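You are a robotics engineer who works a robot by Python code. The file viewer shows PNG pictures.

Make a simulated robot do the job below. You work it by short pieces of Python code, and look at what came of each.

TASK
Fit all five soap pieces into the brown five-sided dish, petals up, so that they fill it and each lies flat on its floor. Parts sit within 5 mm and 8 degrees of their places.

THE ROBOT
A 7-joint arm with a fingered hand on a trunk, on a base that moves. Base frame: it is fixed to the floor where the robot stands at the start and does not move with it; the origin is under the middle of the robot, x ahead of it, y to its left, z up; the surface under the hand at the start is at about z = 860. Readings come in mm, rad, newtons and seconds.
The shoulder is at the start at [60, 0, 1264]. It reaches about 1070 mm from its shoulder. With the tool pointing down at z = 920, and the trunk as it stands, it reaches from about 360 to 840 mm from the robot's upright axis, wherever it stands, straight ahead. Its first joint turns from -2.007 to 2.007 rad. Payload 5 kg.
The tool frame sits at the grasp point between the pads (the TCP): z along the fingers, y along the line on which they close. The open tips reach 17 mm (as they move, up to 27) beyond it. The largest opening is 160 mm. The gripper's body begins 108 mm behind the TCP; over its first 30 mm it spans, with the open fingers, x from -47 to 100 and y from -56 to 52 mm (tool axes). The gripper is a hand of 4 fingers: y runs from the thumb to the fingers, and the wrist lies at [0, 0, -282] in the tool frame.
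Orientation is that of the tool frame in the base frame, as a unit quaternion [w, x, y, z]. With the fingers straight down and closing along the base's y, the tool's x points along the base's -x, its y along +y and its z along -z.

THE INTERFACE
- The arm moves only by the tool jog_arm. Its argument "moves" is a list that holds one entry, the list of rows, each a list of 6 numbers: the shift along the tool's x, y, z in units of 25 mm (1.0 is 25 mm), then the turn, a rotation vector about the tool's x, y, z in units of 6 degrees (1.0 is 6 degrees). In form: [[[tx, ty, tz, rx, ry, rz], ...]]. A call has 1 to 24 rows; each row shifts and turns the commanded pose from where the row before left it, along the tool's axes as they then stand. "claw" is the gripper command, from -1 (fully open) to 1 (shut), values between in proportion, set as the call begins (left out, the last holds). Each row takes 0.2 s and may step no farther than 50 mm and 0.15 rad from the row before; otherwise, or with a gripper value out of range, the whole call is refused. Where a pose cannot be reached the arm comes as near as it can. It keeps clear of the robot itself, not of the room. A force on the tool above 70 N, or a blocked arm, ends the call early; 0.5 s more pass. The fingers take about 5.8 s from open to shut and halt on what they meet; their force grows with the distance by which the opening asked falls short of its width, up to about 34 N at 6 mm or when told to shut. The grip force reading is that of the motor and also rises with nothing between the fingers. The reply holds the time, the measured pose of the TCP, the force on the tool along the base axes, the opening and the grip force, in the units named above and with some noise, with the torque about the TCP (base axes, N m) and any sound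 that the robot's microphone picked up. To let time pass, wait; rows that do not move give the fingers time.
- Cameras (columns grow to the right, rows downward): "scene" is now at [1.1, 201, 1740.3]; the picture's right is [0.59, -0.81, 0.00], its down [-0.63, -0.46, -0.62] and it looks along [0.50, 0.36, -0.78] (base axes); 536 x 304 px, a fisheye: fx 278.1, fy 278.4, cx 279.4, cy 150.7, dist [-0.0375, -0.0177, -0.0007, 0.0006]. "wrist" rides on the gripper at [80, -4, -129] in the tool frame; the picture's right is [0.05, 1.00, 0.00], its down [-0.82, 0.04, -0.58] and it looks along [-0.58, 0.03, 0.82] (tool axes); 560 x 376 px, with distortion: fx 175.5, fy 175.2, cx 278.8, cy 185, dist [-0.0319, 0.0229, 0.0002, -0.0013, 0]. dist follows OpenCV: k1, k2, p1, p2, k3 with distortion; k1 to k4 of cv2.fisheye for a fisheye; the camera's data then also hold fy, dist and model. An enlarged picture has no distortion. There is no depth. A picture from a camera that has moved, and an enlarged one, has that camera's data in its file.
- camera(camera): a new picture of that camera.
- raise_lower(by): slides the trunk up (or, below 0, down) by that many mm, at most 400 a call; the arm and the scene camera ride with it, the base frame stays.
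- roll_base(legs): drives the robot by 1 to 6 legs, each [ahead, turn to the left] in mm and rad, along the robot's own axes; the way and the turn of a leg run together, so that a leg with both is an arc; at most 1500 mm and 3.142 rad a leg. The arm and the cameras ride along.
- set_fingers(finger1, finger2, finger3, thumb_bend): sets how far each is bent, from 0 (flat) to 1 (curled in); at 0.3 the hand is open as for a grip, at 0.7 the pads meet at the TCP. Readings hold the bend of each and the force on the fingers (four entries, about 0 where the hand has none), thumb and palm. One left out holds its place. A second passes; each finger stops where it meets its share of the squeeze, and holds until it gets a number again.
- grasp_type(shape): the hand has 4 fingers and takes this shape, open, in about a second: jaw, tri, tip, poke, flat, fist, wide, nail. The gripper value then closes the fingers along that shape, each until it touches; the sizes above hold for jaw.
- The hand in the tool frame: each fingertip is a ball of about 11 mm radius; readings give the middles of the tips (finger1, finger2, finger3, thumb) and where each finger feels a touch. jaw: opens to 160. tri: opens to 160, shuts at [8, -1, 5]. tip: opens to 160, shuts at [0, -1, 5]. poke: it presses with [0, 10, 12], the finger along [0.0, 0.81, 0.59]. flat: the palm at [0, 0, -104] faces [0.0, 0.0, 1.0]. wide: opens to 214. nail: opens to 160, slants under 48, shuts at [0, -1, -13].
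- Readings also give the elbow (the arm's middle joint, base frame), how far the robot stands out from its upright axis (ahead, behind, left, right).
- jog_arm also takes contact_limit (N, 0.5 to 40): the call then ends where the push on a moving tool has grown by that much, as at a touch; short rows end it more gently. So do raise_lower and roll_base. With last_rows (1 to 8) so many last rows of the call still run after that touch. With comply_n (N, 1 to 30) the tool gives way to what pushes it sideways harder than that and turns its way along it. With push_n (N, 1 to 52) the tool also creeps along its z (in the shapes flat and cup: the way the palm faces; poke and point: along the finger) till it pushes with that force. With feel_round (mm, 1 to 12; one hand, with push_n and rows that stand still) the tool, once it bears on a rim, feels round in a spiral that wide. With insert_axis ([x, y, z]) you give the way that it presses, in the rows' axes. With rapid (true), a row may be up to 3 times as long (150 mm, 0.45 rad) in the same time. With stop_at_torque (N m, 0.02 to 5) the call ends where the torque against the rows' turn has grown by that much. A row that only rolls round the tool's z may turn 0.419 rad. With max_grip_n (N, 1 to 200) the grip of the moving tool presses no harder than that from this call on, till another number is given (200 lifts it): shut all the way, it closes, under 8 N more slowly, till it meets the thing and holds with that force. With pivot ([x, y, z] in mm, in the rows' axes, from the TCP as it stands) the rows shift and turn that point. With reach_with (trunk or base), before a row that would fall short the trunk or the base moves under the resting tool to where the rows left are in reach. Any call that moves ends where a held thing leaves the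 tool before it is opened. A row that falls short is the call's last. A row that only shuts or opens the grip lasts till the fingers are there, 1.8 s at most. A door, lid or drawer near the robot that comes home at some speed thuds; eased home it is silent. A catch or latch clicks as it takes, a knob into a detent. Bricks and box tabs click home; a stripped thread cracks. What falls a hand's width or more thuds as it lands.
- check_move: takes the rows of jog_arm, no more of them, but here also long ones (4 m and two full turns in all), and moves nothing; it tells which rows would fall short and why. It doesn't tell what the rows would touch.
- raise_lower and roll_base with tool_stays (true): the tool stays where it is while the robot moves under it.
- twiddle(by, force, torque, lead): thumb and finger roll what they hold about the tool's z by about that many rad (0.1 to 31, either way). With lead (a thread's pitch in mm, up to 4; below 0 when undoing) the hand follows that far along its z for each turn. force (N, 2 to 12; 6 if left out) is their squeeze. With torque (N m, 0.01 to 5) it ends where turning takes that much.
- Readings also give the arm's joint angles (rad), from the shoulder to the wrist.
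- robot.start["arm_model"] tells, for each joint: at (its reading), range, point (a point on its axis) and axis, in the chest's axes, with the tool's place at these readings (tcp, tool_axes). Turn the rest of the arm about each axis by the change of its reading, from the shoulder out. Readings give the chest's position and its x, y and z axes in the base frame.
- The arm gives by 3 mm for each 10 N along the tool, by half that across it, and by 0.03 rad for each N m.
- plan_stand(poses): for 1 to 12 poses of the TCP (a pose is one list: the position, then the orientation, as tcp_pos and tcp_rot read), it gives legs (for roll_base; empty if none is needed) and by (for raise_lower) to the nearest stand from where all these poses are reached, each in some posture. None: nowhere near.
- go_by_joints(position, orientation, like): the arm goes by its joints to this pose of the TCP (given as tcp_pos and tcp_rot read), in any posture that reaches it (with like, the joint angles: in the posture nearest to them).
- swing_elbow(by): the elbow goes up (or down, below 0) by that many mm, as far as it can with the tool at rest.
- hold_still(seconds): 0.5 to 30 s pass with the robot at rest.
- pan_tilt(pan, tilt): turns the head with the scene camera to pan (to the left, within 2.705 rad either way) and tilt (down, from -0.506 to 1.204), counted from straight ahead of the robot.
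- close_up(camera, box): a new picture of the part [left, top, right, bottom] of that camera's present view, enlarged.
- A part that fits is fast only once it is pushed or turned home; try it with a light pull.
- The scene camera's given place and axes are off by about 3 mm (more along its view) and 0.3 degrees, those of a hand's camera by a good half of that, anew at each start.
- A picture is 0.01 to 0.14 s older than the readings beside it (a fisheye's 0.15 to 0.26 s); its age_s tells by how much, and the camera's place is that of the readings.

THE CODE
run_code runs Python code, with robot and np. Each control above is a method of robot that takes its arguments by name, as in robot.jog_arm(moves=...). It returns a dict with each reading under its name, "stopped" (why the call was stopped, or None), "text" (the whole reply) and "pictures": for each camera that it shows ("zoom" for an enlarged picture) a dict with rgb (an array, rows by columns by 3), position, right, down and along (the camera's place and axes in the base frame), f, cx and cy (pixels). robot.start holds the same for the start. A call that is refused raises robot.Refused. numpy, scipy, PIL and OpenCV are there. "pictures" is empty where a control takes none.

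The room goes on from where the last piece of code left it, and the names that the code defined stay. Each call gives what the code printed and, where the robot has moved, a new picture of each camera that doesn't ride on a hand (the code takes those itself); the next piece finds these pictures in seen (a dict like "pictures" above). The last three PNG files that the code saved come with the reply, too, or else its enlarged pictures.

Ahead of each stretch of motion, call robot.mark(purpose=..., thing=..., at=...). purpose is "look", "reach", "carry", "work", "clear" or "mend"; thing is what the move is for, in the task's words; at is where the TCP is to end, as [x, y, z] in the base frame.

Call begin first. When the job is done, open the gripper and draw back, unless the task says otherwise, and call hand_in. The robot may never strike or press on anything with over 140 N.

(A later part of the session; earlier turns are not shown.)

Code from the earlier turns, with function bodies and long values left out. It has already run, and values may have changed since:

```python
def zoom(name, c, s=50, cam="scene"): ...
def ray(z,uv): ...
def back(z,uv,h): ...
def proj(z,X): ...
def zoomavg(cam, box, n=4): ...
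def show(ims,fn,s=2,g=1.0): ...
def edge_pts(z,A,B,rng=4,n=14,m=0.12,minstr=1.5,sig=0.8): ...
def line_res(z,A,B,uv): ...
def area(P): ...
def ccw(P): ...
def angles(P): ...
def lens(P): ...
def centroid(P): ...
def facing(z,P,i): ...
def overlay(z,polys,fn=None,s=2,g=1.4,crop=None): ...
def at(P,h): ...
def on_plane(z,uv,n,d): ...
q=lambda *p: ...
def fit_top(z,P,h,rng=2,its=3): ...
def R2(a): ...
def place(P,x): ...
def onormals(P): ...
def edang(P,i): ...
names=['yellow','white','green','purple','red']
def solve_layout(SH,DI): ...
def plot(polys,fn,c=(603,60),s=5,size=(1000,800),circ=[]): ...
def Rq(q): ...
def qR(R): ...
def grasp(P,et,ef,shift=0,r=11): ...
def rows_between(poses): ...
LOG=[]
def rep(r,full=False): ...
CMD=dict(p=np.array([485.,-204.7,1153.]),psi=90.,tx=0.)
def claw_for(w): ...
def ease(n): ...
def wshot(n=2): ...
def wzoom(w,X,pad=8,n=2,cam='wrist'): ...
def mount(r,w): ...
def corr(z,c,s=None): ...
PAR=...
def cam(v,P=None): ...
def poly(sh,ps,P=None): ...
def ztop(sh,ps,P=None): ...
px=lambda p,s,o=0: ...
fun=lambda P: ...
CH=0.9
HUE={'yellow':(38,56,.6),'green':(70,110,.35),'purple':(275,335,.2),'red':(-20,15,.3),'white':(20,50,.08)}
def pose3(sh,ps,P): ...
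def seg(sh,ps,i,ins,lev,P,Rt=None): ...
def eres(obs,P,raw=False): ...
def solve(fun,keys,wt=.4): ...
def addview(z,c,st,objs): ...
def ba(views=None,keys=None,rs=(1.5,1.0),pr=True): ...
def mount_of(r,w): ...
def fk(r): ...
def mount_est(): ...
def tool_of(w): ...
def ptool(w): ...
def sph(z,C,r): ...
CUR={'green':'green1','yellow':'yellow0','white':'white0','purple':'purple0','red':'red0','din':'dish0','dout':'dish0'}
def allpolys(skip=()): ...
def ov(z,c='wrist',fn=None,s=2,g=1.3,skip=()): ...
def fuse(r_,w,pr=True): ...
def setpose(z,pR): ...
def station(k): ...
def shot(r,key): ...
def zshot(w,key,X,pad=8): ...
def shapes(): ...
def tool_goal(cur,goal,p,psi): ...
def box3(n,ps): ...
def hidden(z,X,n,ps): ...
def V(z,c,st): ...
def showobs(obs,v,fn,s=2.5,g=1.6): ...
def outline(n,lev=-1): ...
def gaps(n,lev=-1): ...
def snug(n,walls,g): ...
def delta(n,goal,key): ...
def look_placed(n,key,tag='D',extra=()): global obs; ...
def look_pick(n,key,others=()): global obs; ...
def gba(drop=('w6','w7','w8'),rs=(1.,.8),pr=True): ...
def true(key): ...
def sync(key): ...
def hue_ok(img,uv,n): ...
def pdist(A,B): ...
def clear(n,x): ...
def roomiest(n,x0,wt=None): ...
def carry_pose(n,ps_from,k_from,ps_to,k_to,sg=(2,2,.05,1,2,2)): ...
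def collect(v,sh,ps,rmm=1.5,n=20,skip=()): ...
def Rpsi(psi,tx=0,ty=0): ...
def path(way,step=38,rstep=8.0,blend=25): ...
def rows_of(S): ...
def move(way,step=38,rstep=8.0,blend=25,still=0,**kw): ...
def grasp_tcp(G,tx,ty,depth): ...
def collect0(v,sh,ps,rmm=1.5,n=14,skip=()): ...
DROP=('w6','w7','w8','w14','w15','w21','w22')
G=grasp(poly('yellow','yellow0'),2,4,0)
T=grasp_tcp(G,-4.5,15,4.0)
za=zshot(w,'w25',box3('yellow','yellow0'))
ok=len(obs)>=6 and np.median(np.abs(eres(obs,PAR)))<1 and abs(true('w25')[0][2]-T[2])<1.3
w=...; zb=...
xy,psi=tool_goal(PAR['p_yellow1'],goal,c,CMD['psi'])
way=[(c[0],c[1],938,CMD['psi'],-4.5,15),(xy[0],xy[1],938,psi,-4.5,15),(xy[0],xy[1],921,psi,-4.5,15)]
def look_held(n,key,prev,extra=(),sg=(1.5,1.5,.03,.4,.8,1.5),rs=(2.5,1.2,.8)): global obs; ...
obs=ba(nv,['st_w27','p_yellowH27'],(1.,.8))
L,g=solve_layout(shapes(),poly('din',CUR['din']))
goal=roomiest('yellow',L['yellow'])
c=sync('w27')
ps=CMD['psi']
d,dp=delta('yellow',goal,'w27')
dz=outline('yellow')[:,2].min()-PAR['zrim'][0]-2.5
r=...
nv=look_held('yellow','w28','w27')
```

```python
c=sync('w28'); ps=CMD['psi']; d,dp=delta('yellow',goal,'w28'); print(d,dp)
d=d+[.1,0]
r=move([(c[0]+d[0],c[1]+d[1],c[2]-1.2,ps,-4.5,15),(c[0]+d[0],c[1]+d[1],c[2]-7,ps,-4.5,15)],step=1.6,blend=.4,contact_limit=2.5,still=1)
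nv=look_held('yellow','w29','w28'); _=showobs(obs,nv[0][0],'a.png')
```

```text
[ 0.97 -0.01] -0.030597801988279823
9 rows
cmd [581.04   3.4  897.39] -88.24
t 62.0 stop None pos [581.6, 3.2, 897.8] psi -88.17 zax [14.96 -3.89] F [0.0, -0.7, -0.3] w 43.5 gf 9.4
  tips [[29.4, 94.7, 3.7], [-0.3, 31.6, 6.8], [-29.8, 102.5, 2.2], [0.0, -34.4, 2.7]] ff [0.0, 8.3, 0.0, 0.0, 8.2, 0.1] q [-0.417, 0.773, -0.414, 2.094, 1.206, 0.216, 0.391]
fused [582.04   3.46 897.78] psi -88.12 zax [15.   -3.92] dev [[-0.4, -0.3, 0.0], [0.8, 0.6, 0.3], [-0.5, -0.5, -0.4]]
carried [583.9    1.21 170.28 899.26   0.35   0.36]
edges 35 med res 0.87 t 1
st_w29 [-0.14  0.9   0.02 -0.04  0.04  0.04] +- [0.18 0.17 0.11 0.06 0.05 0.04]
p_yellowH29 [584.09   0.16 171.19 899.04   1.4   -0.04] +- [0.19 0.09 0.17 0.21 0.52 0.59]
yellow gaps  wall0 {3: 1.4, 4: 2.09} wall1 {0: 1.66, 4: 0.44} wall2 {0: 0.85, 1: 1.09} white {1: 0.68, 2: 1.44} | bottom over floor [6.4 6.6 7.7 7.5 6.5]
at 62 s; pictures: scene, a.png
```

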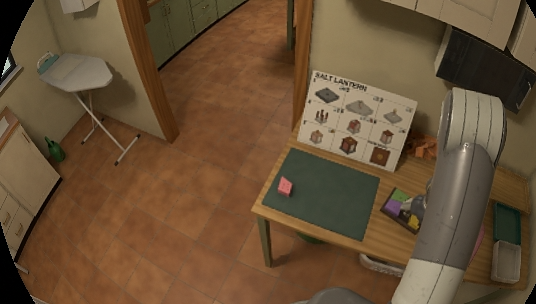

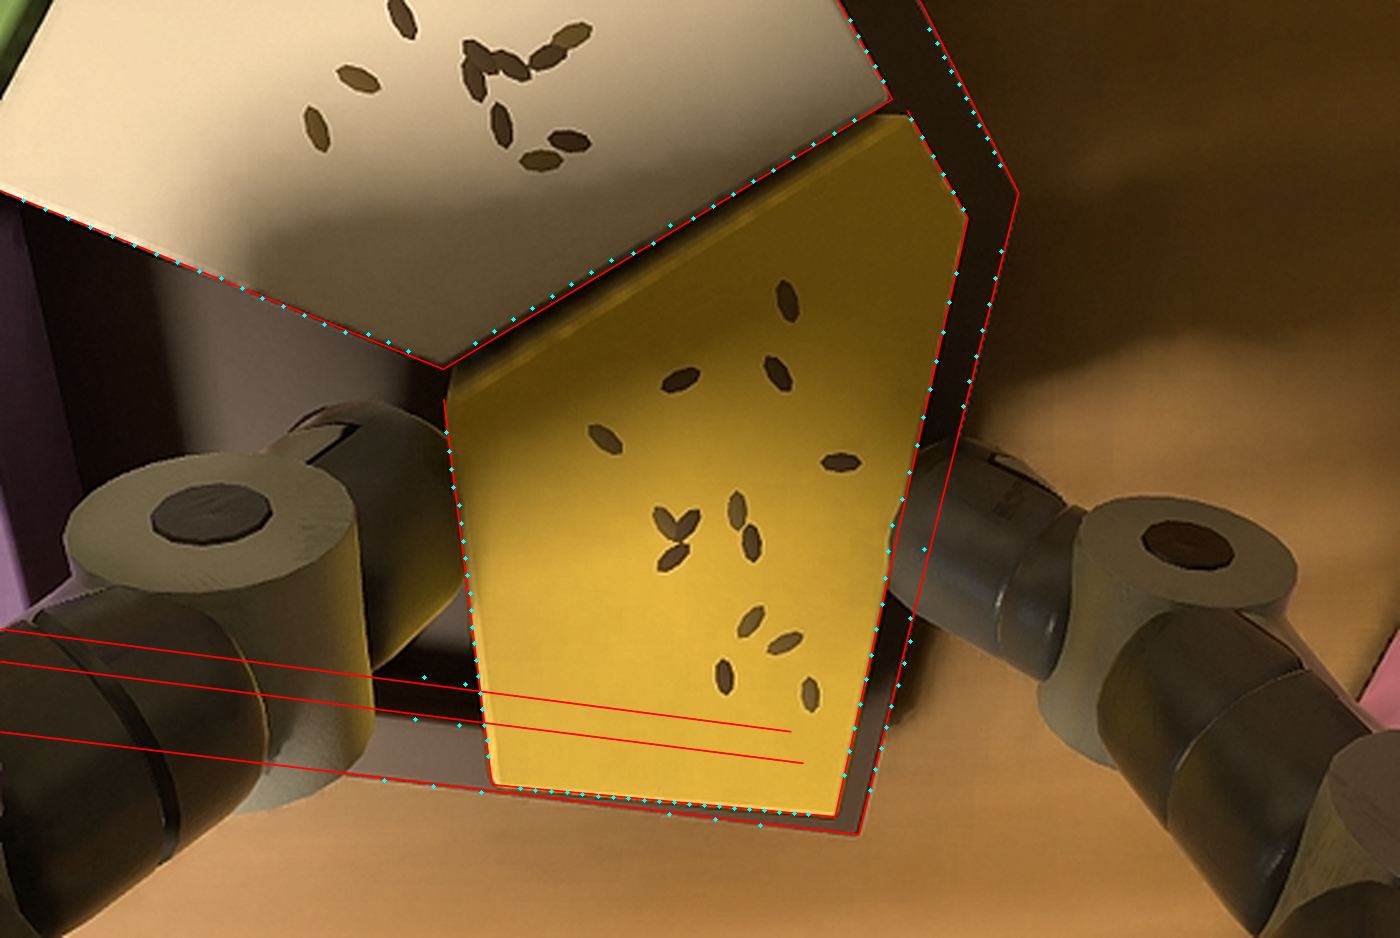

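```python
c=sync('w29'); ps=CMD['psi']; d,dp=delta('yellow',snug('yellow',(0,1),(.6,.6)),'w29'); print(d,dp)
r=move([(c[0]+d[0],c[1]+d[1],c[2]-.7,ps+dp,-4.5,15)],step=1.6,still=1)
nv=look_held('yellow','w30','w29'); _=showobs(obs,nv[0][0],'a.png'); print(clear('yellow',PAR['p_yellowH30'][:3]),r.get('touch'))
```

```text
[-1.09 -0.16] -1.0006238559495622
2 rows
cmd [579.99   3.29 897.4 ] -89.24
t 62.5 stop None pos [579.8, 2.6, 896.3] psi -89.22 zax [14.92 -4.24] F [0.6, -0.2, -0.4] w 43.5 gf 9.8
  tips [[29.4, 94.7, 3.7], [-0.3, 31.6, 6.8], [-29.8, 102.5, 2.2], [0.0, -34.4, 2.7]] ff [0.1, 9.0, 0.0, 0.0, 8.4, 0.0] q [-0.424, 0.777, -0.417, 2.096, 1.213, 0.215, 0.407]
fused [580.59   3.97 896.35] psi -89.14 zax [14.93 -4.17] dev [[-0.8, -1.4, -0.1], [0.4, 1.2, -0.0], [0.5, 0.2, 0.1]]
carried [582.7    0.4  170.13 897.68   1.4   -0.07]
edges 33 med res 0.69 t 1
st_w30 [ 0.08  0.84 -0.04 -0.03  0.05  0.08] +- [0.18 0.17 0.11 0.06 0.05 0.04]
p_yellowH30 [582.72   0.44 170.01 897.63   1.81  -0.  ] +- [0.19 0.08 0.17 0.2  0.5  0.58]
yellow gaps  wall0 {3: 0.38, 4: 0.23} wall1 {0: 1.25, 4: 1.44} wall2 {0: 1.8, 1: 1.79} white {1: 2.35, 2: 1.99} | bottom over floor [4.8 5.  6.5 6.3 5. ]
[  0.3    0.49   1.19  20.77 100.08   2.41  52.95  47.71] [None, [0.9, 24.9, 7.0], None, [1.4, -24.2, 5.8]]
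at 63 s; pictures: scene, a.png
```

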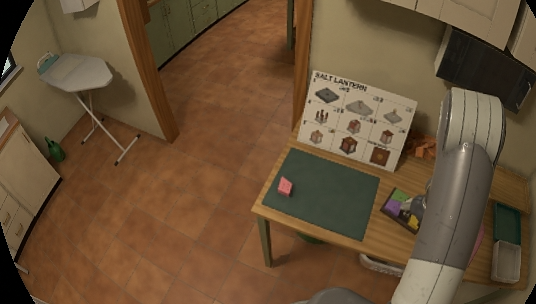

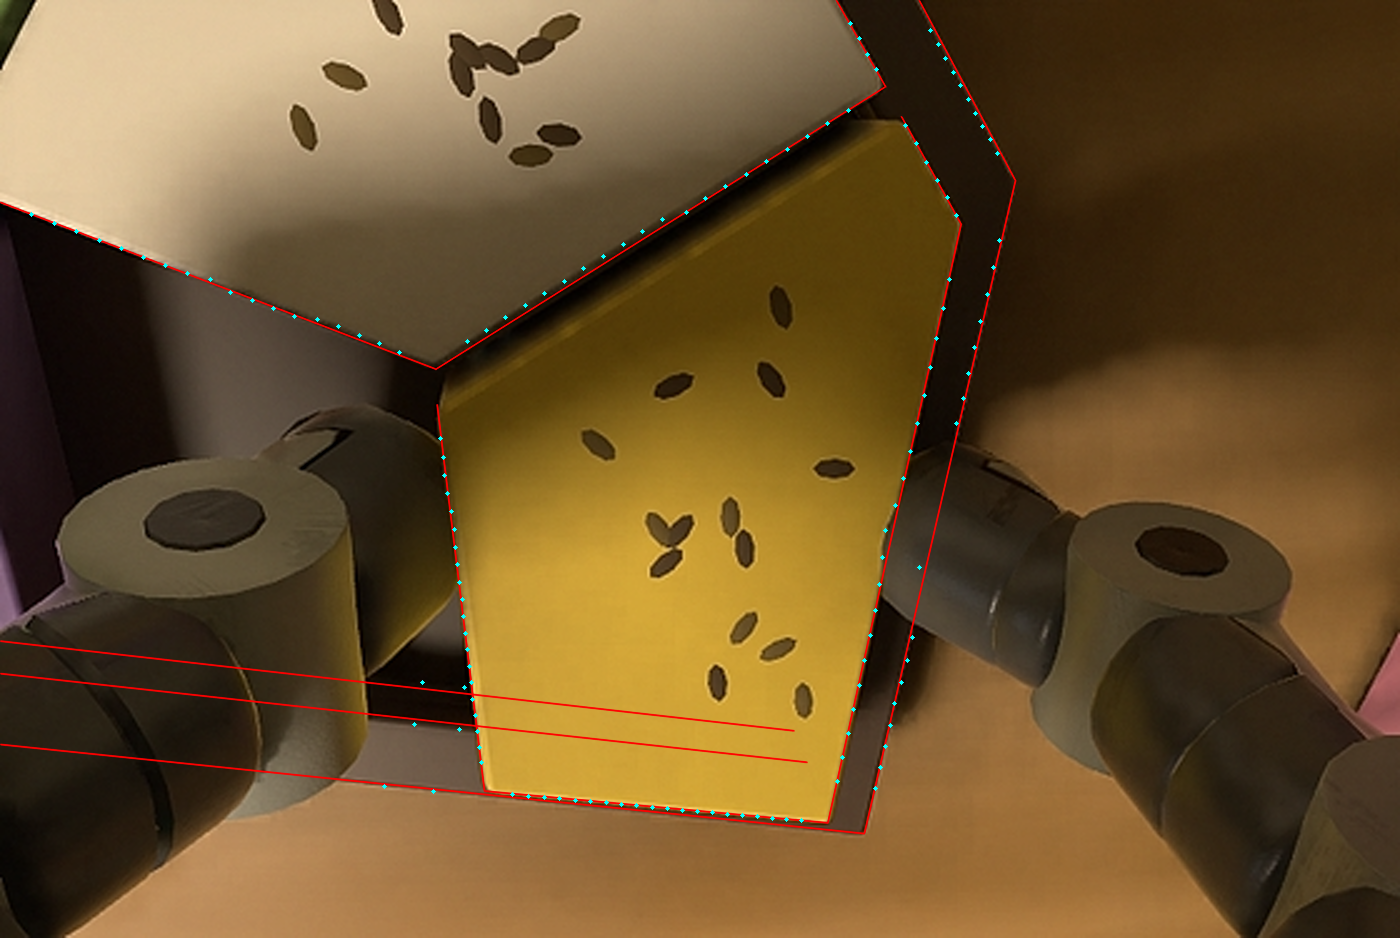

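```python
c=sync('w30')
robot.mark(purpose='clear',thing='yellow soap piece',at=[float(c[0]),float(c[1]),940])
r=rep(robot.jog_arm(moves=[[[0.]*6]],claw=claw_for(53)))
nv=look_placed('yellow','w31'); print(clear('yellow',PAR['p_yellowD']))
gr=roomiest('red',L['red']); print('red',gr,clear('red',gr))
_=showobs(obs,nv[0][0],'a.png');_=showobs(obs,nv[-1][0],'b.png')
```

```text
t 63.8 stop None pos [579.8, 2.5, 896.6] psi -89.11 zax [14.92 -4.23] F [0.3, 0.1, -0.2] w 52.1 gf 0.0
  tips [[30.1, 121.5, -11.8], [-0.2, 36.6, 6.5], [-30.4, 114.4, -6.4], [0.7, -39.8, 4.1]] ff [0.0, 0.0, 0.0, 0.0, 0.0, 0.0] q [-0.426, 0.777, -0.419, 2.098, 1.213, 0.215, 0.408]
fused [580.21   3.69 896.49] psi -89.10 zax [14.91 -4.19] dev [[-0.4, -1.2, 0.1], [-0.2, 0.9, -0.3], [0.8, 0.4, 0.3]]
edges 33 med res 0.55 t 1
st_w31 [-0.07  0.51 -0.2   0.01  0.01  0.02] +- [0.17 0.16 0.09 0.06 0.05 0.04]
p_yellowD [583.71   0.38 169.97] +- [0.08 0.06 0.13]
yellow gaps  wall0 {3: 1.46, 4: 1.28} wall1 {0: 0.51, 4: 0.75} wall2 {0: 0.54, 1: 0.53} white {1: 2.02, 2: 1.61} | bottom over floor [-0. -0. -0. -0. -0.]
[  1.28   0.51   0.53  19.79 100.05   1.61  52.49  47.87]
red [579.82  51.8   -0.22] [ 1.55 43.29 56.8  43.13 49.21  1.71  1.61  1.65  2.13]
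at 64 s; pictures: scene, a.png, b.png
```

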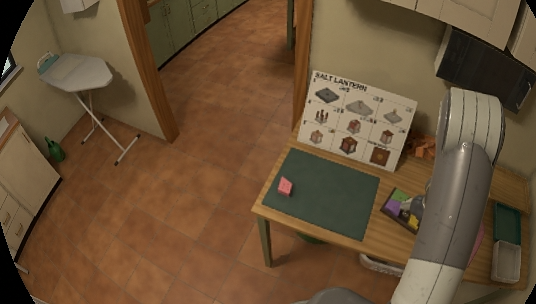

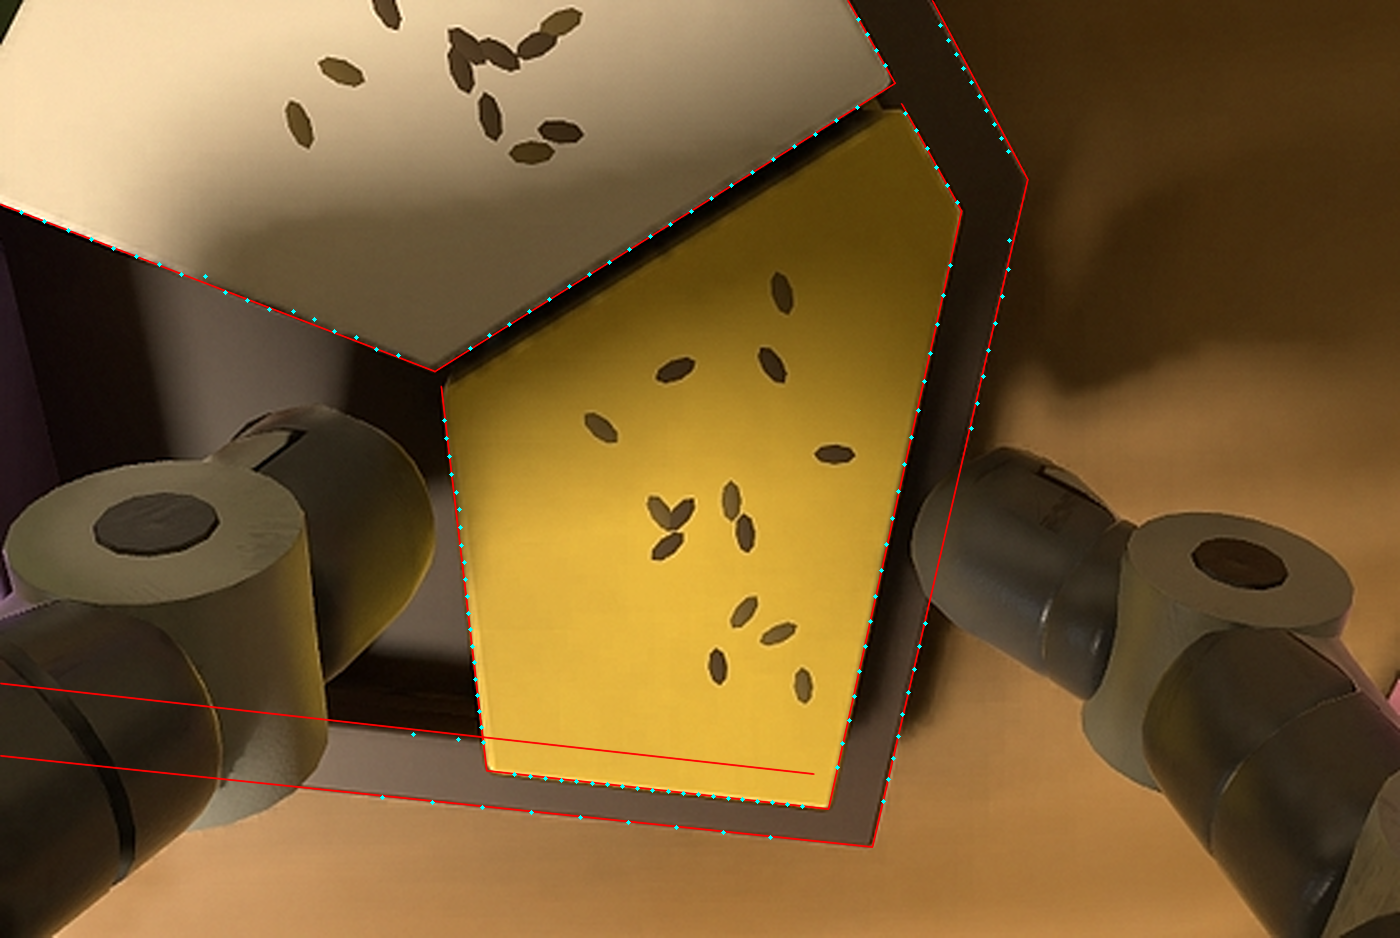

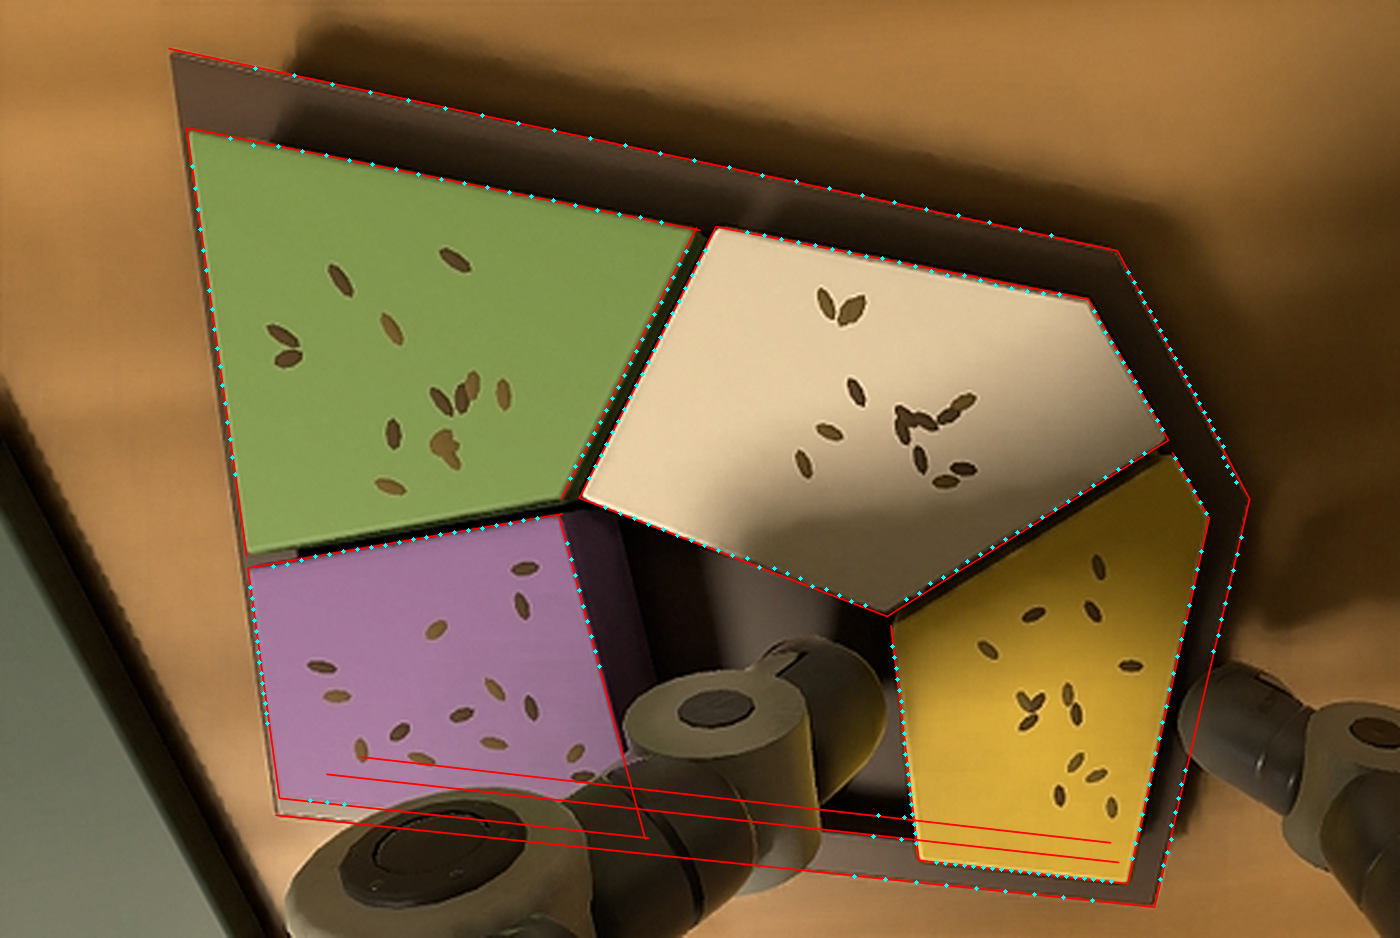

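```python
G=grasp(poly('red','red0'),3,1,0); T=grasp_tcp(G,-1.5,0,2.5); print(G,T)
c=sync('w31')
way=[(c[0],c[1],945,CMD['psi'],-4.5,15),(T[0],T[1],948,G['psi'],-1.5,0),(T[0],T[1],924,G['psi'],-1.5,0)]
test=[np.r_[c,CMD['psi'],-4.5,15]]+way+[(T[0],T[1],891,G['psi'],-1.5,0),(T[0],T[1],945,G['psi'],-1.5,0),(580,52,945,-82,-1.5,0),(580,52,905,-82,-1.5,0)]
t=robot.check_move(moves=[rows_of(test)])['text']; print(t)
if t.startswith('every'):
    robot.mark(purpose='reach',thing='red soap piece',at=[float(v) for v in T])
    r=move(way,38,8.3,18,claw=claw_for(58),still=1)
    w,nv=look_pick('red','w32')
    obs=ba(nv,['st_w32'],(2.5,1.2,.8))
    show([showobs(obs,x[0],None,2,1.3) for x in nv],'b.png',1)
    S2=zoomavg('scene',[379,186,427,234],2); ov(S2,'scene','c.png',2,1.5)
```

```text
{'mid': array([428.81, 477.36]), 'psi': np.float64(-69.80396142164615), 'w': np.float64(44.39574991888908), 'ends': [(np.float64(36.0), np.float64(20.2)), (np.float64(30.8), np.float64(13.3))], 'half': np.float64(0.5496309368799737), 'd': array([ 0.35, -0.94])} [428.87 477.21 894.62]
every row is in reach
fingertips at the last pose, as now bent (base frame): [[627.0, -64.0, 920.0], [586.0, 15.0, 899.0], [566.0, -65.0, 914.0], [575.0, 90.0, 900.0]]
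19 rows
cmd [428.87 477.21 924.  ] -69.8
t 68.0 stop None pos [429.6, 475.7, 924.0] psi -69.96 zax [ 0.62 -1.52] F [0.6, 0.3, 0.1] w 58.3 gf 0.0
  tips [[30.3, 125.0, -15.4], [0.1, 38.9, 5.9], [-30.2, 123.9, -15.5], [0.5, -40.2, 4.3]] ff [0.1, 0.1, 0.1, 0.0, 0.1, 0.0] q [-1.415, 1.033, -0.728, 1.567, 0.529, 1.023, 1.34]
fused [429.63 475.62 923.45] psi -69.95 zax [ 0.64 -1.49] dev [[-0.0, 0.1, 0.5], [0.4, 0.4, 0.6], [-0.4, -0.6, -1.4]]
edges 5 med res 0.76 t 0
st_w32 [ 0.01 -0.02 -0.14  0.01  0.02 -0.04] +- [0.22 0.23 0.27 0.07 0.07 0.07]
at 68 s; pictures: scene, a.png, b.png, c.png
```

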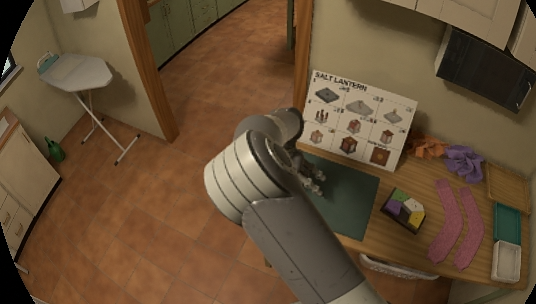

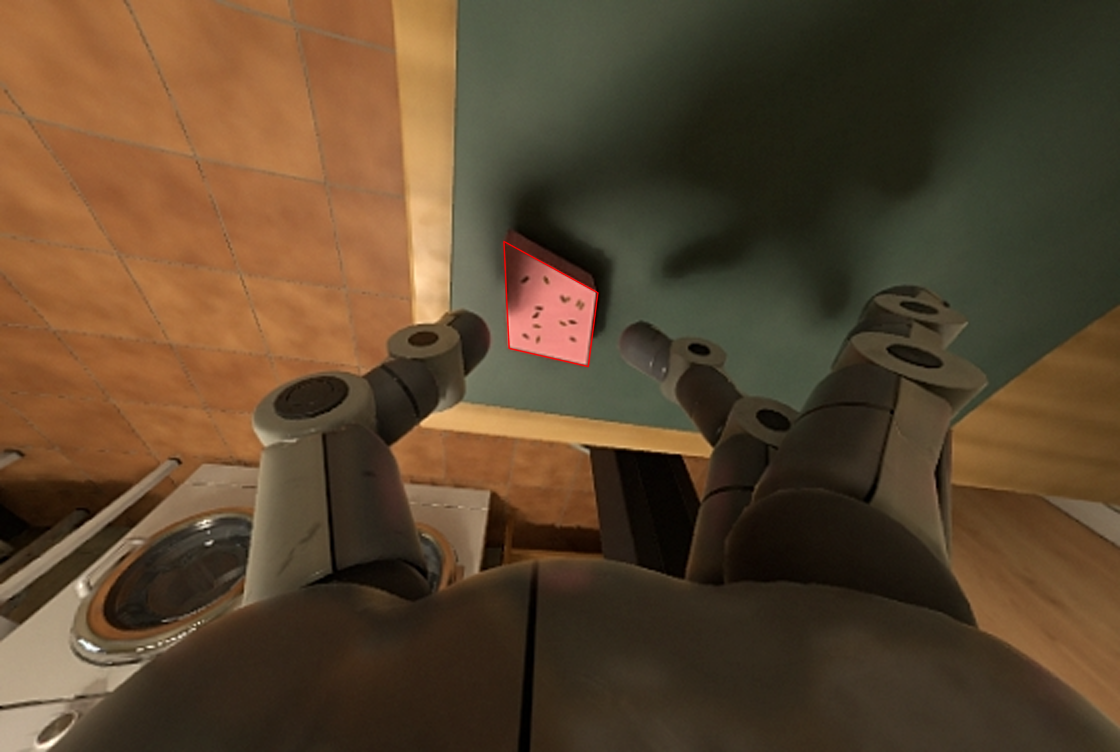

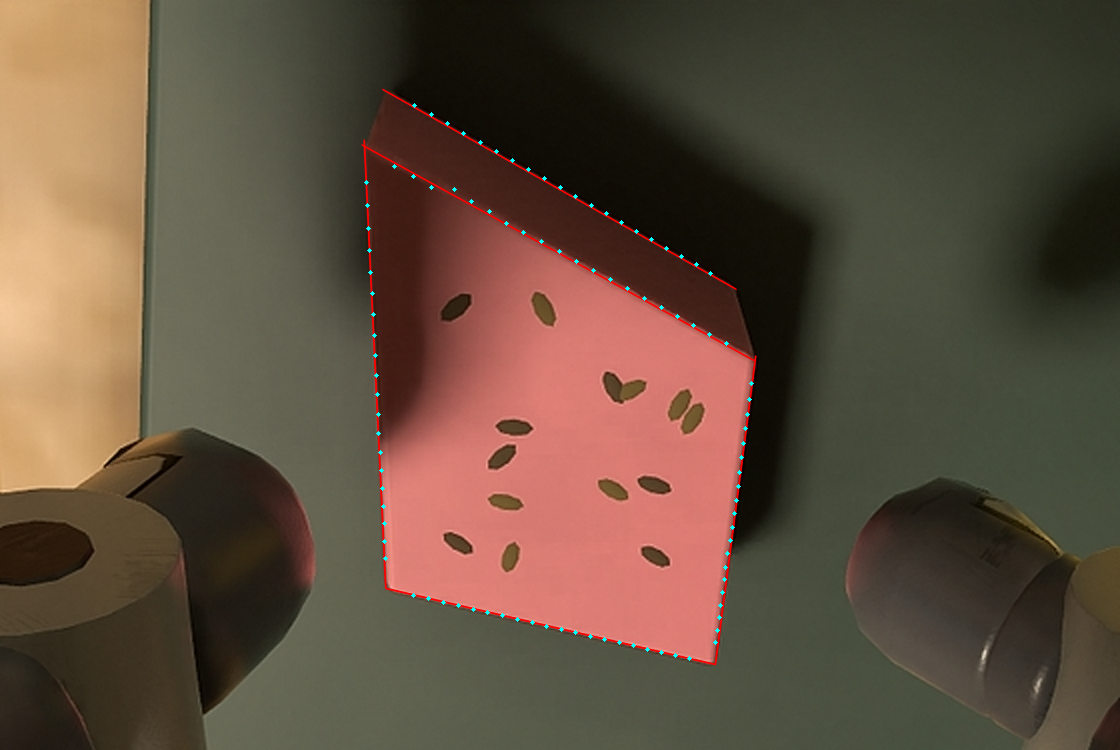

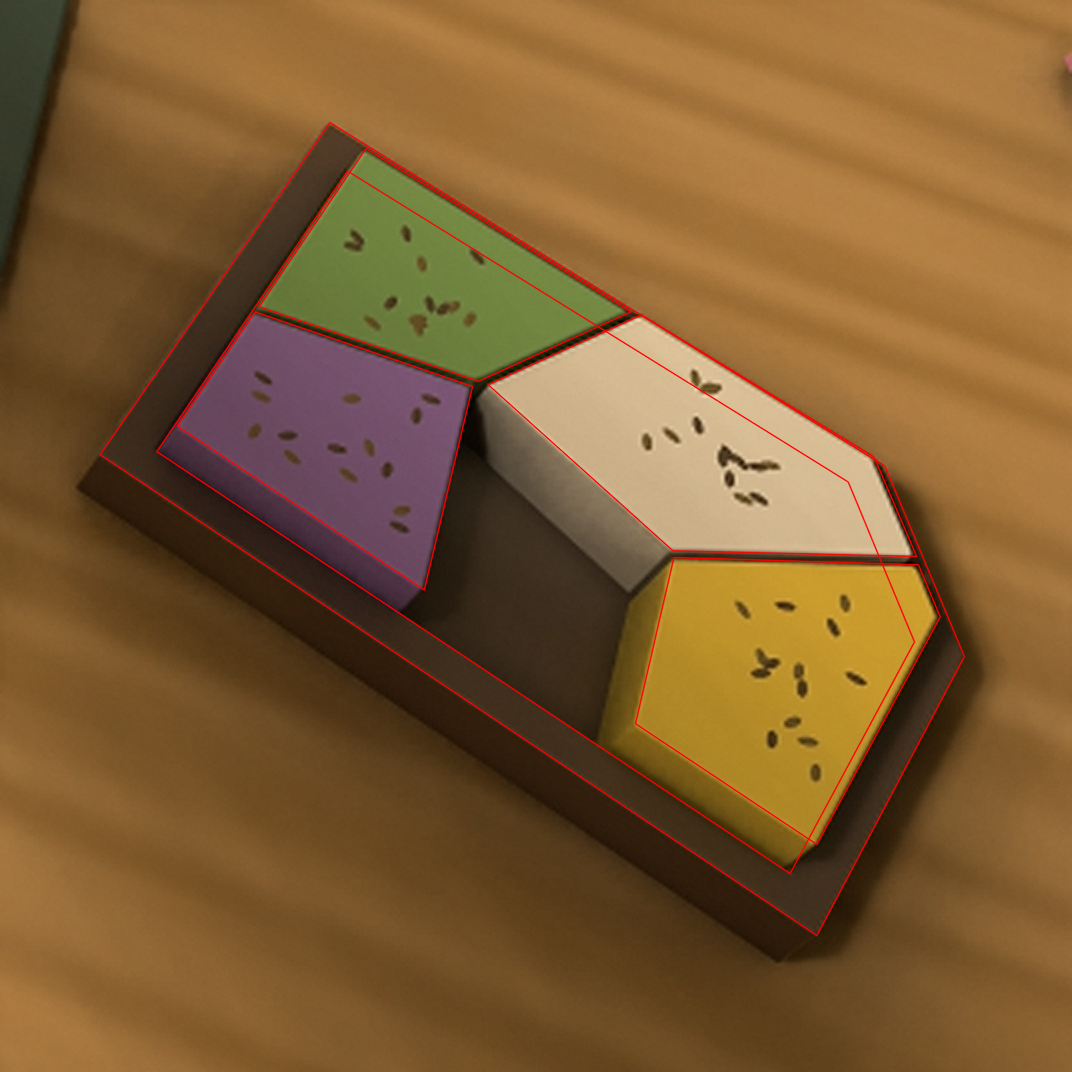

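```python
addview(S2,'scene','s2',['dish0','greenD','whiteD','purpleD','yellowD'])
DROP=DROP+('w26','w28','w29','w30','w13','w20')
obs=gba(drop=DROP,rs=(.9,),pr=False)
print({k:PAR[k] for k in ('wrist','ztop','zrim','h','depth')},lens(shapes()['red']),angles(shapes()['red']))
sync('w32'); G=grasp(poly('red','red0'),3,1,0); T=grasp_tcp(G,-1.5,0,2.7)
r=move([(T[0],T[1],T[2],G['psi'],-1.5,0)],step=9,still=1)
w=shot(r,'w33'); za=zshot(w,'w33',box3('red','red0')); nv=addview(za,'wrist','w33',['red0']); obs=ba(nv,['st_w33'],(2,1))
e=true('w33')[0]-T
ok=len(obs)>=4 and np.median(np.abs(eres(obs,PAR)))<1.2 and -1.5<e[2]<.9 and np.linalg.norm(e[:2])<2; print(ok,e,T)
if ok:
    r=rep(robot.jog_arm(moves=[[[0.]*6]],claw=claw_for(G['w']-10),max_grip_n=9)); print(r.get('touch'))
    w=shot(r,'w34'); zb=zshot(w,'w34',box3('red','red0'))
    show([ov(za,s=1.5),ov(zb,s=1.5)],'b.png',1)
else: ov(w,fn='a.png')
```

```text
{'wrist': array([ 0.99,  0.86, -1.27, -0.07, -0.04, -0.11]), 'ztop': array([892.23]), 'zrim': array([878.8]), 'h': array([23.71]), 'depth': array([10.15])} [44.98 44.13 50.27 56.36] [104.08  77.19 116.19  62.55]
7 rows
cmd [428.82 477.12 894.73] -69.81
t 69.4 stop None pos [430.8, 479.2, 895.1] psi -69.96 zax [ 0.62 -1.52] F [0.8, -0.6, 0.5] w 58.3 gf 0.1
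  tips [[30.3, 125.0, -15.4], [0.1, 38.9, 5.9], [-30.2, 123.9, -15.5], [0.5, -40.2, 4.3]] ff [0.0, 0.0, 0.0, 0.0, 0.0, 0.0] q [-1.398, 1.082, -0.7, 1.545, 0.564, 0.986, 1.346]
fused [430.04 478.92 895.34] psi -69.98 zax [ 0.65 -1.49] dev [[0.8, 0.3, -0.2], [-0.2, -0.3, 0.4], [-0.8, -0.0, -0.2]]
edges 5 med res 0.62 t 0
st_w33 [ 0.26  0.23 -0.06 -0.02  0.05 -0.04] +- [0.19 0.21 0.25 0.07 0.07 0.07]
True [1.2  1.38 0.82] [428.82 477.12 894.73]
t 70.9 stop None pos [430.9, 479.0, 895.1] psi -69.97 zax [ 0.73 -1.5 ] F [0.7, 0.2, -0.1] w 40.0 gf 8.7
  tips [[29.6, 113.0, -5.9], [-0.3, 28.2, 6.2], [-30.2, 111.5, -3.6], [-0.6, -33.6, 4.5]] ff [0.0, 7.5, 0.0, 0.0, 7.4, 0.1] q [-1.398, 1.082, -0.7, 1.545, 0.565, 0.984, 1.346]
[None, [-0.6, 20.4, 5.9], None, [-0.1, -22.9, 3.6]]
fused [430.26 478.91 895.29] psi -69.97 zax [ 0.72 -1.45] dev [[0.6, 0.1, -0.2], [0.0, 0.0, 0.4], [-0.8, -0.1, -0.2]]
at 71 s; pictures: scene, b.png
```

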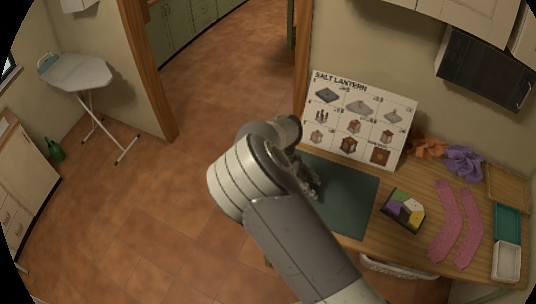

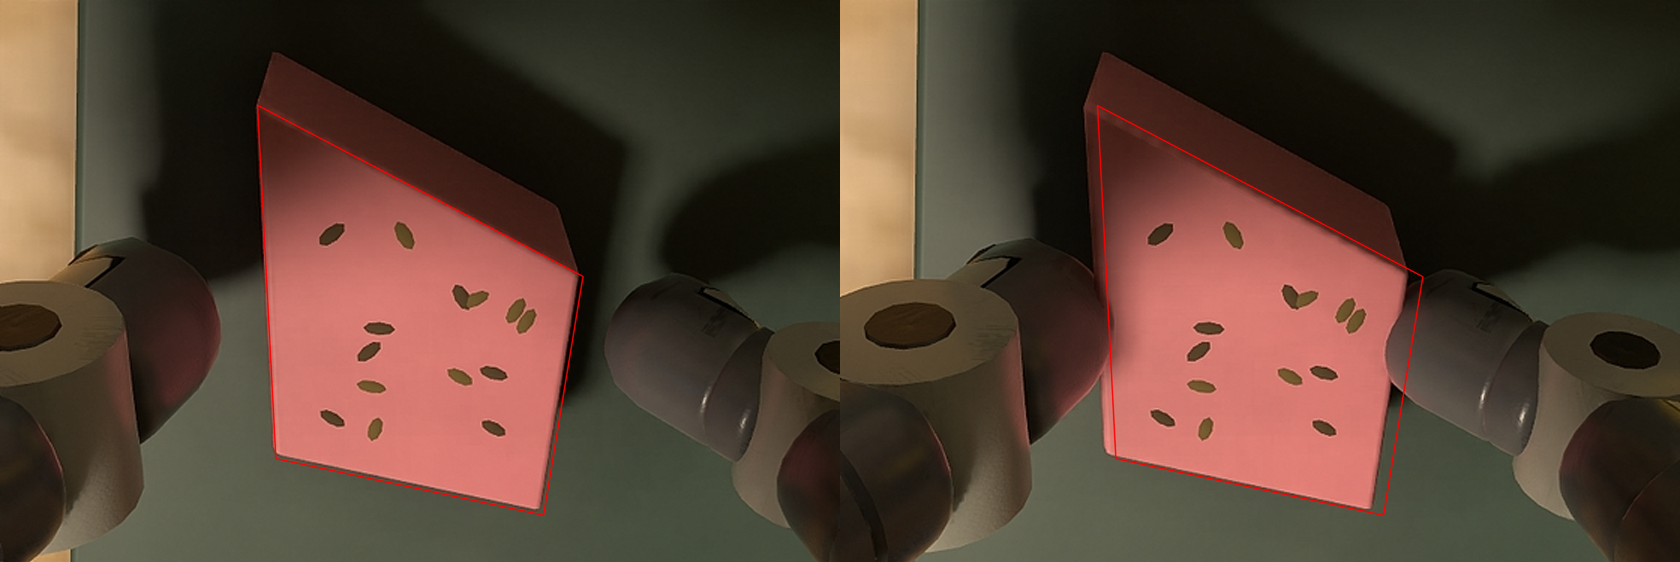

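```python
PAR['p_red1']=PAR['p_red0']-np.r_[1.5*G['d'],0]; CUR['red']='red1'
nv=addview(zb,'wrist','w34',['red1']); PAR['st_w34']=PAR['st_w33'].copy(); obs=ba(nv,['p_red1'],(1.5,.8))
L,g=solve_layout(shapes(),poly('din',CUR['din']))
goal=roomiest('red',L['red']); print(goal,clear('red',goal))
c=sync('w34')
xy,psi=tool_goal(PAR['p_red1'],goal,c,CMD['psi']); print(xy,psi)
robot.mark(purpose='carry',thing='red soap piece',at=[float(xy[0]),float(xy[1]),912])
way=[(c[0],c[1],940,CMD['psi'],-1.5,0),(xy[0],xy[1],940,psi,-1.5,0),(xy[0],xy[1],925,psi,-1.5,0)]
r=move(way,30,8,18,still=1)
if not r['stopped']:
    nv=look_held('red','w35','w34',sg=(1.5,1.5,.03,.6,1.,3)); _=showobs(obs,nv[-1][0],'a.png'); _=showobs(obs,nv[0][0],'b.png')
```

```text
edges 5 med res 0.74 t 0
p_red1 [428.06 479.71  -0.32] +- [0.07 0.07 0.15]
[579.91  51.82  -0.22] [ 1.5  43.38 56.8  43.08 49.18  1.74  1.54  1.63  2.2 ]
[581.78  50.17] -81.82650394128218
21 rows
cmd [581.78  50.17 925.  ] -81.83
t 75.3 stop None pos [578.7, 49.8, 923.0] psi -81.97 zax [ 0.46 -1.69] F [-0.4, 0.5, -0.5] w 39.7 gf 9.2
  tips [[30.9, 95.2, 4.6], [-0.3, 28.2, 6.2], [-30.0, 93.7, 4.3], [-0.6, -33.6, 4.5]] ff [0.0, 7.4, 0.1, 0.0, 7.5, 0.0] q [-0.679, 0.89, -0.716, 1.881, 0.637, 0.815, 0.681]
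fused [578.86  50.07 923.35] psi -81.94 zax [ 0.42 -1.72] dev [[-0.2, -0.3, -0.4], [0.4, 0.7, 0.3], [-0.3, -0.6, 0.1]]
carried [577.21  51.43 -12.32 920.3   -0.12  -0.05]
edges 37 med res 0.8 t 1
st_w35 [ 0.32  0.03 -0.27  0.02  0.01 -0.03] +- [0.2  0.18 0.1  0.06 0.05 0.04]
p_redH35 [577.38  51.61 -12.69 920.36   0.27  -0.38] +- [0.19 0.1  0.17 0.31 0.49 0.48]
red gaps  wall0 {0: -0.75, 1: -0.99} purple {3: 2.18, 0: 1.9} white {2: 4.13, 3: 3.53} yellow {1: 2.13, 2: 1.96} | bottom over floor [27.9 27.7 28.  28.3]
at 75 s; pictures: scene, a.png, b.png
```

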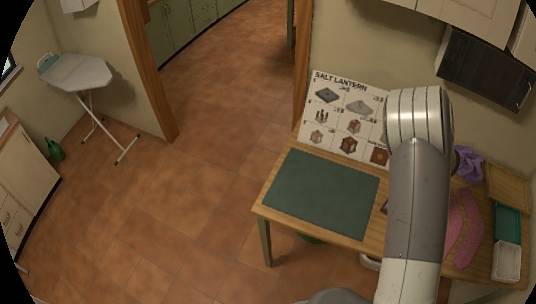

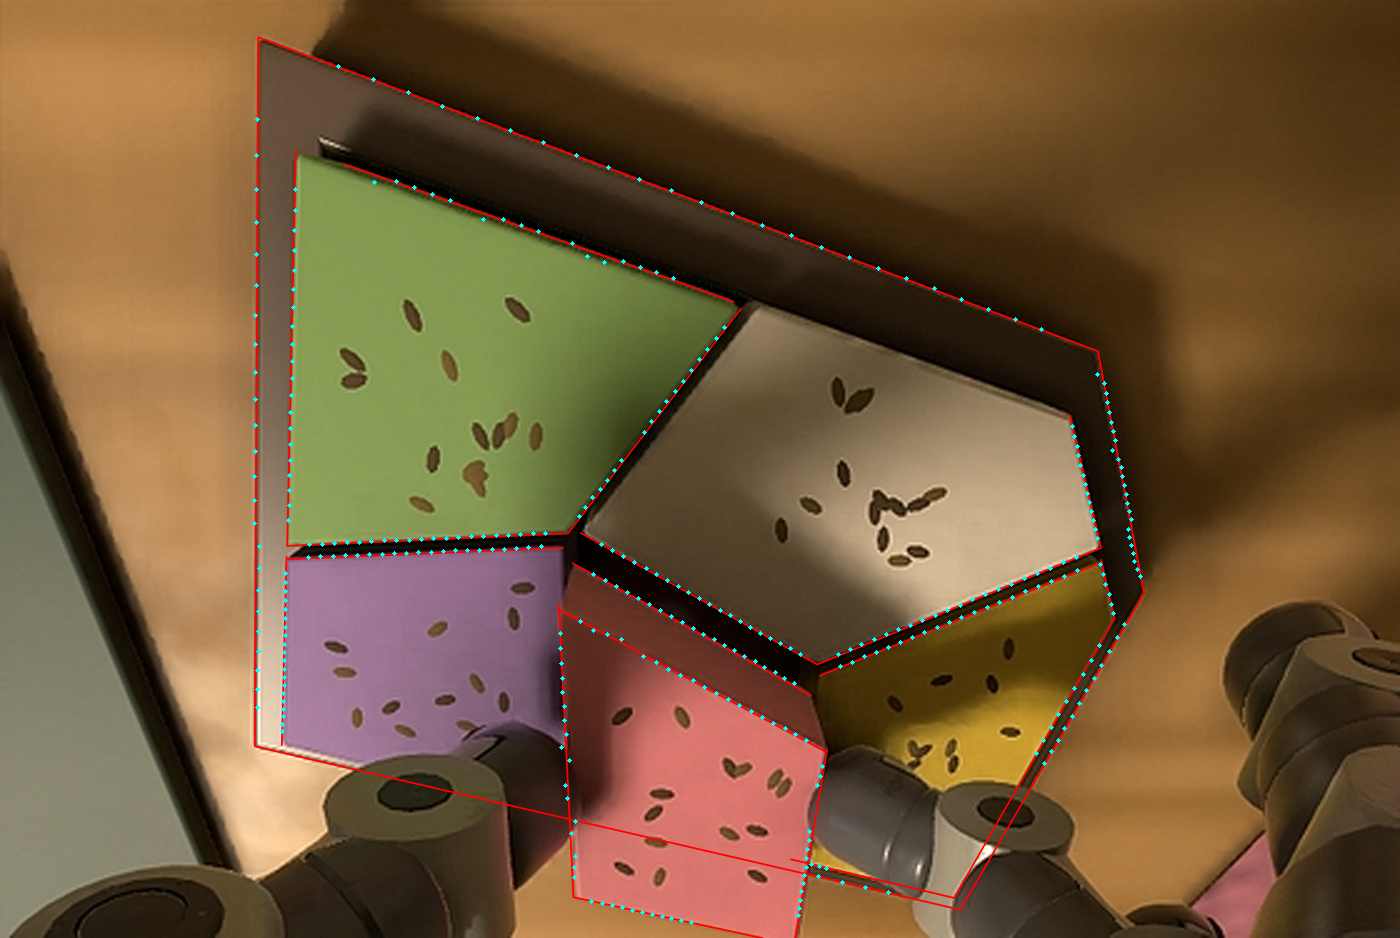

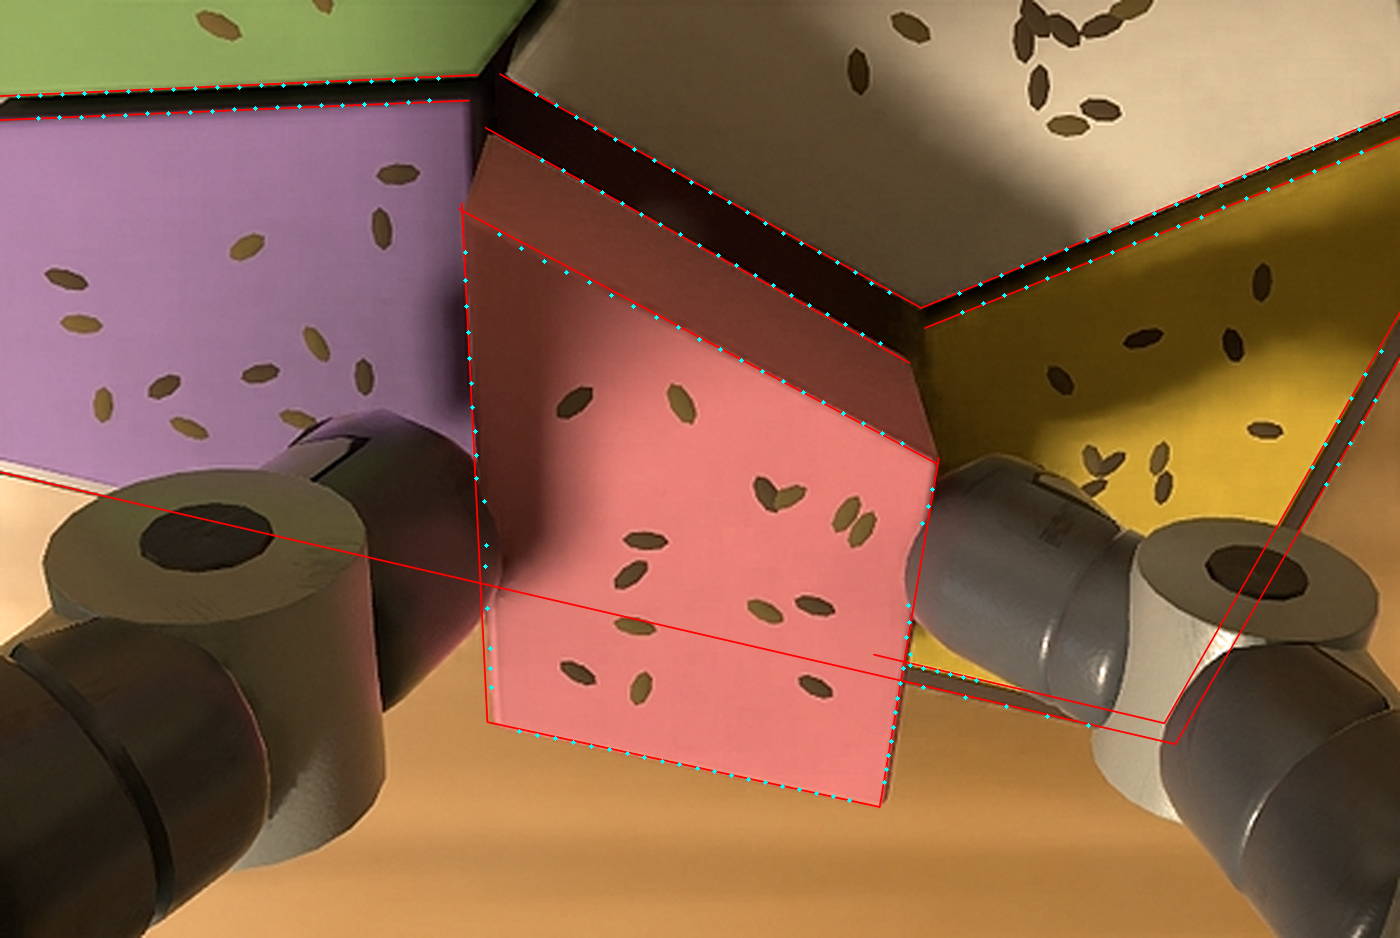

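```python
c=sync('w35'); ps=CMD['psi']
a=np.radians(8.2); e=np.array([np.cos(a),np.sin(a)])
r=move([(c[0]+1.6*e[0],c[1]+1.6*e[1],c[2]-6,ps,-1.3,0),(c[0]+3.2*e[0],c[1]+3.2*e[1],912,ps,-1.3,0)],step=2.2,blend=1,contact_limit=2.5,still=1)
nv=look_held('red','w36','w35',sg=(.5,.5,.005,.3,.6,1)); _=showobs(obs,nv[0][0],'a.png'); print(r.get('touch'))
```

```text
10 rows
cmd [582.25  50.23 912.  ] -81.83
t 77.5 stop None pos [583.3, 50.5, 912.6] psi -81.85 zax [ 0.21 -1.36] F [-0.2, -0.4, -0.5] w 39.7 gf 9.2
  tips [[30.9, 95.2, 4.6], [-0.3, 28.2, 6.2], [-30.0, 93.7, 4.3], [-0.6, -33.6, 4.5]] ff [0.0, 7.5, 0.0, 0.0, 7.4, 0.1] q [-0.658, 0.915, -0.696, 1.859, 0.649, 0.813, 0.674]
fused [583.25  51.03 912.64] psi -81.89 zax [ 0.18 -1.33] dev [[0.1, -0.5, -0.0], [-0.4, 0.5, -0.2], [0.4, 0.0, 0.4]]
carried [581.42  51.99 -12.66 909.53   0.6   -0.16]
edges 32 med res 0.73 t 1
st_w36 [0.76 0.33 0.1  0.03 0.04 0.01] +- [0.2  0.17 0.09 0.06 0.06 0.04]
p_redH36 [581.23  51.89 -12.48 909.28   0.98   0.21] +- [0.18 0.09 0.15 0.24 0.36 0.42]
red gaps  wall0 {0: 2.73, 1: 2.66} purple {3: 2.01, 0: 1.94} white {2: 0.84, 3: 0.42} yellow {1: 2.13, 2: 2.13} | bottom over floor [17.3 16.6 16.5 17.3]
[None, [-0.1, 21.6, 6.4], None, [-0.1, -23.3, 3.8]]
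at 78 s; pictures: scene, a.png
```

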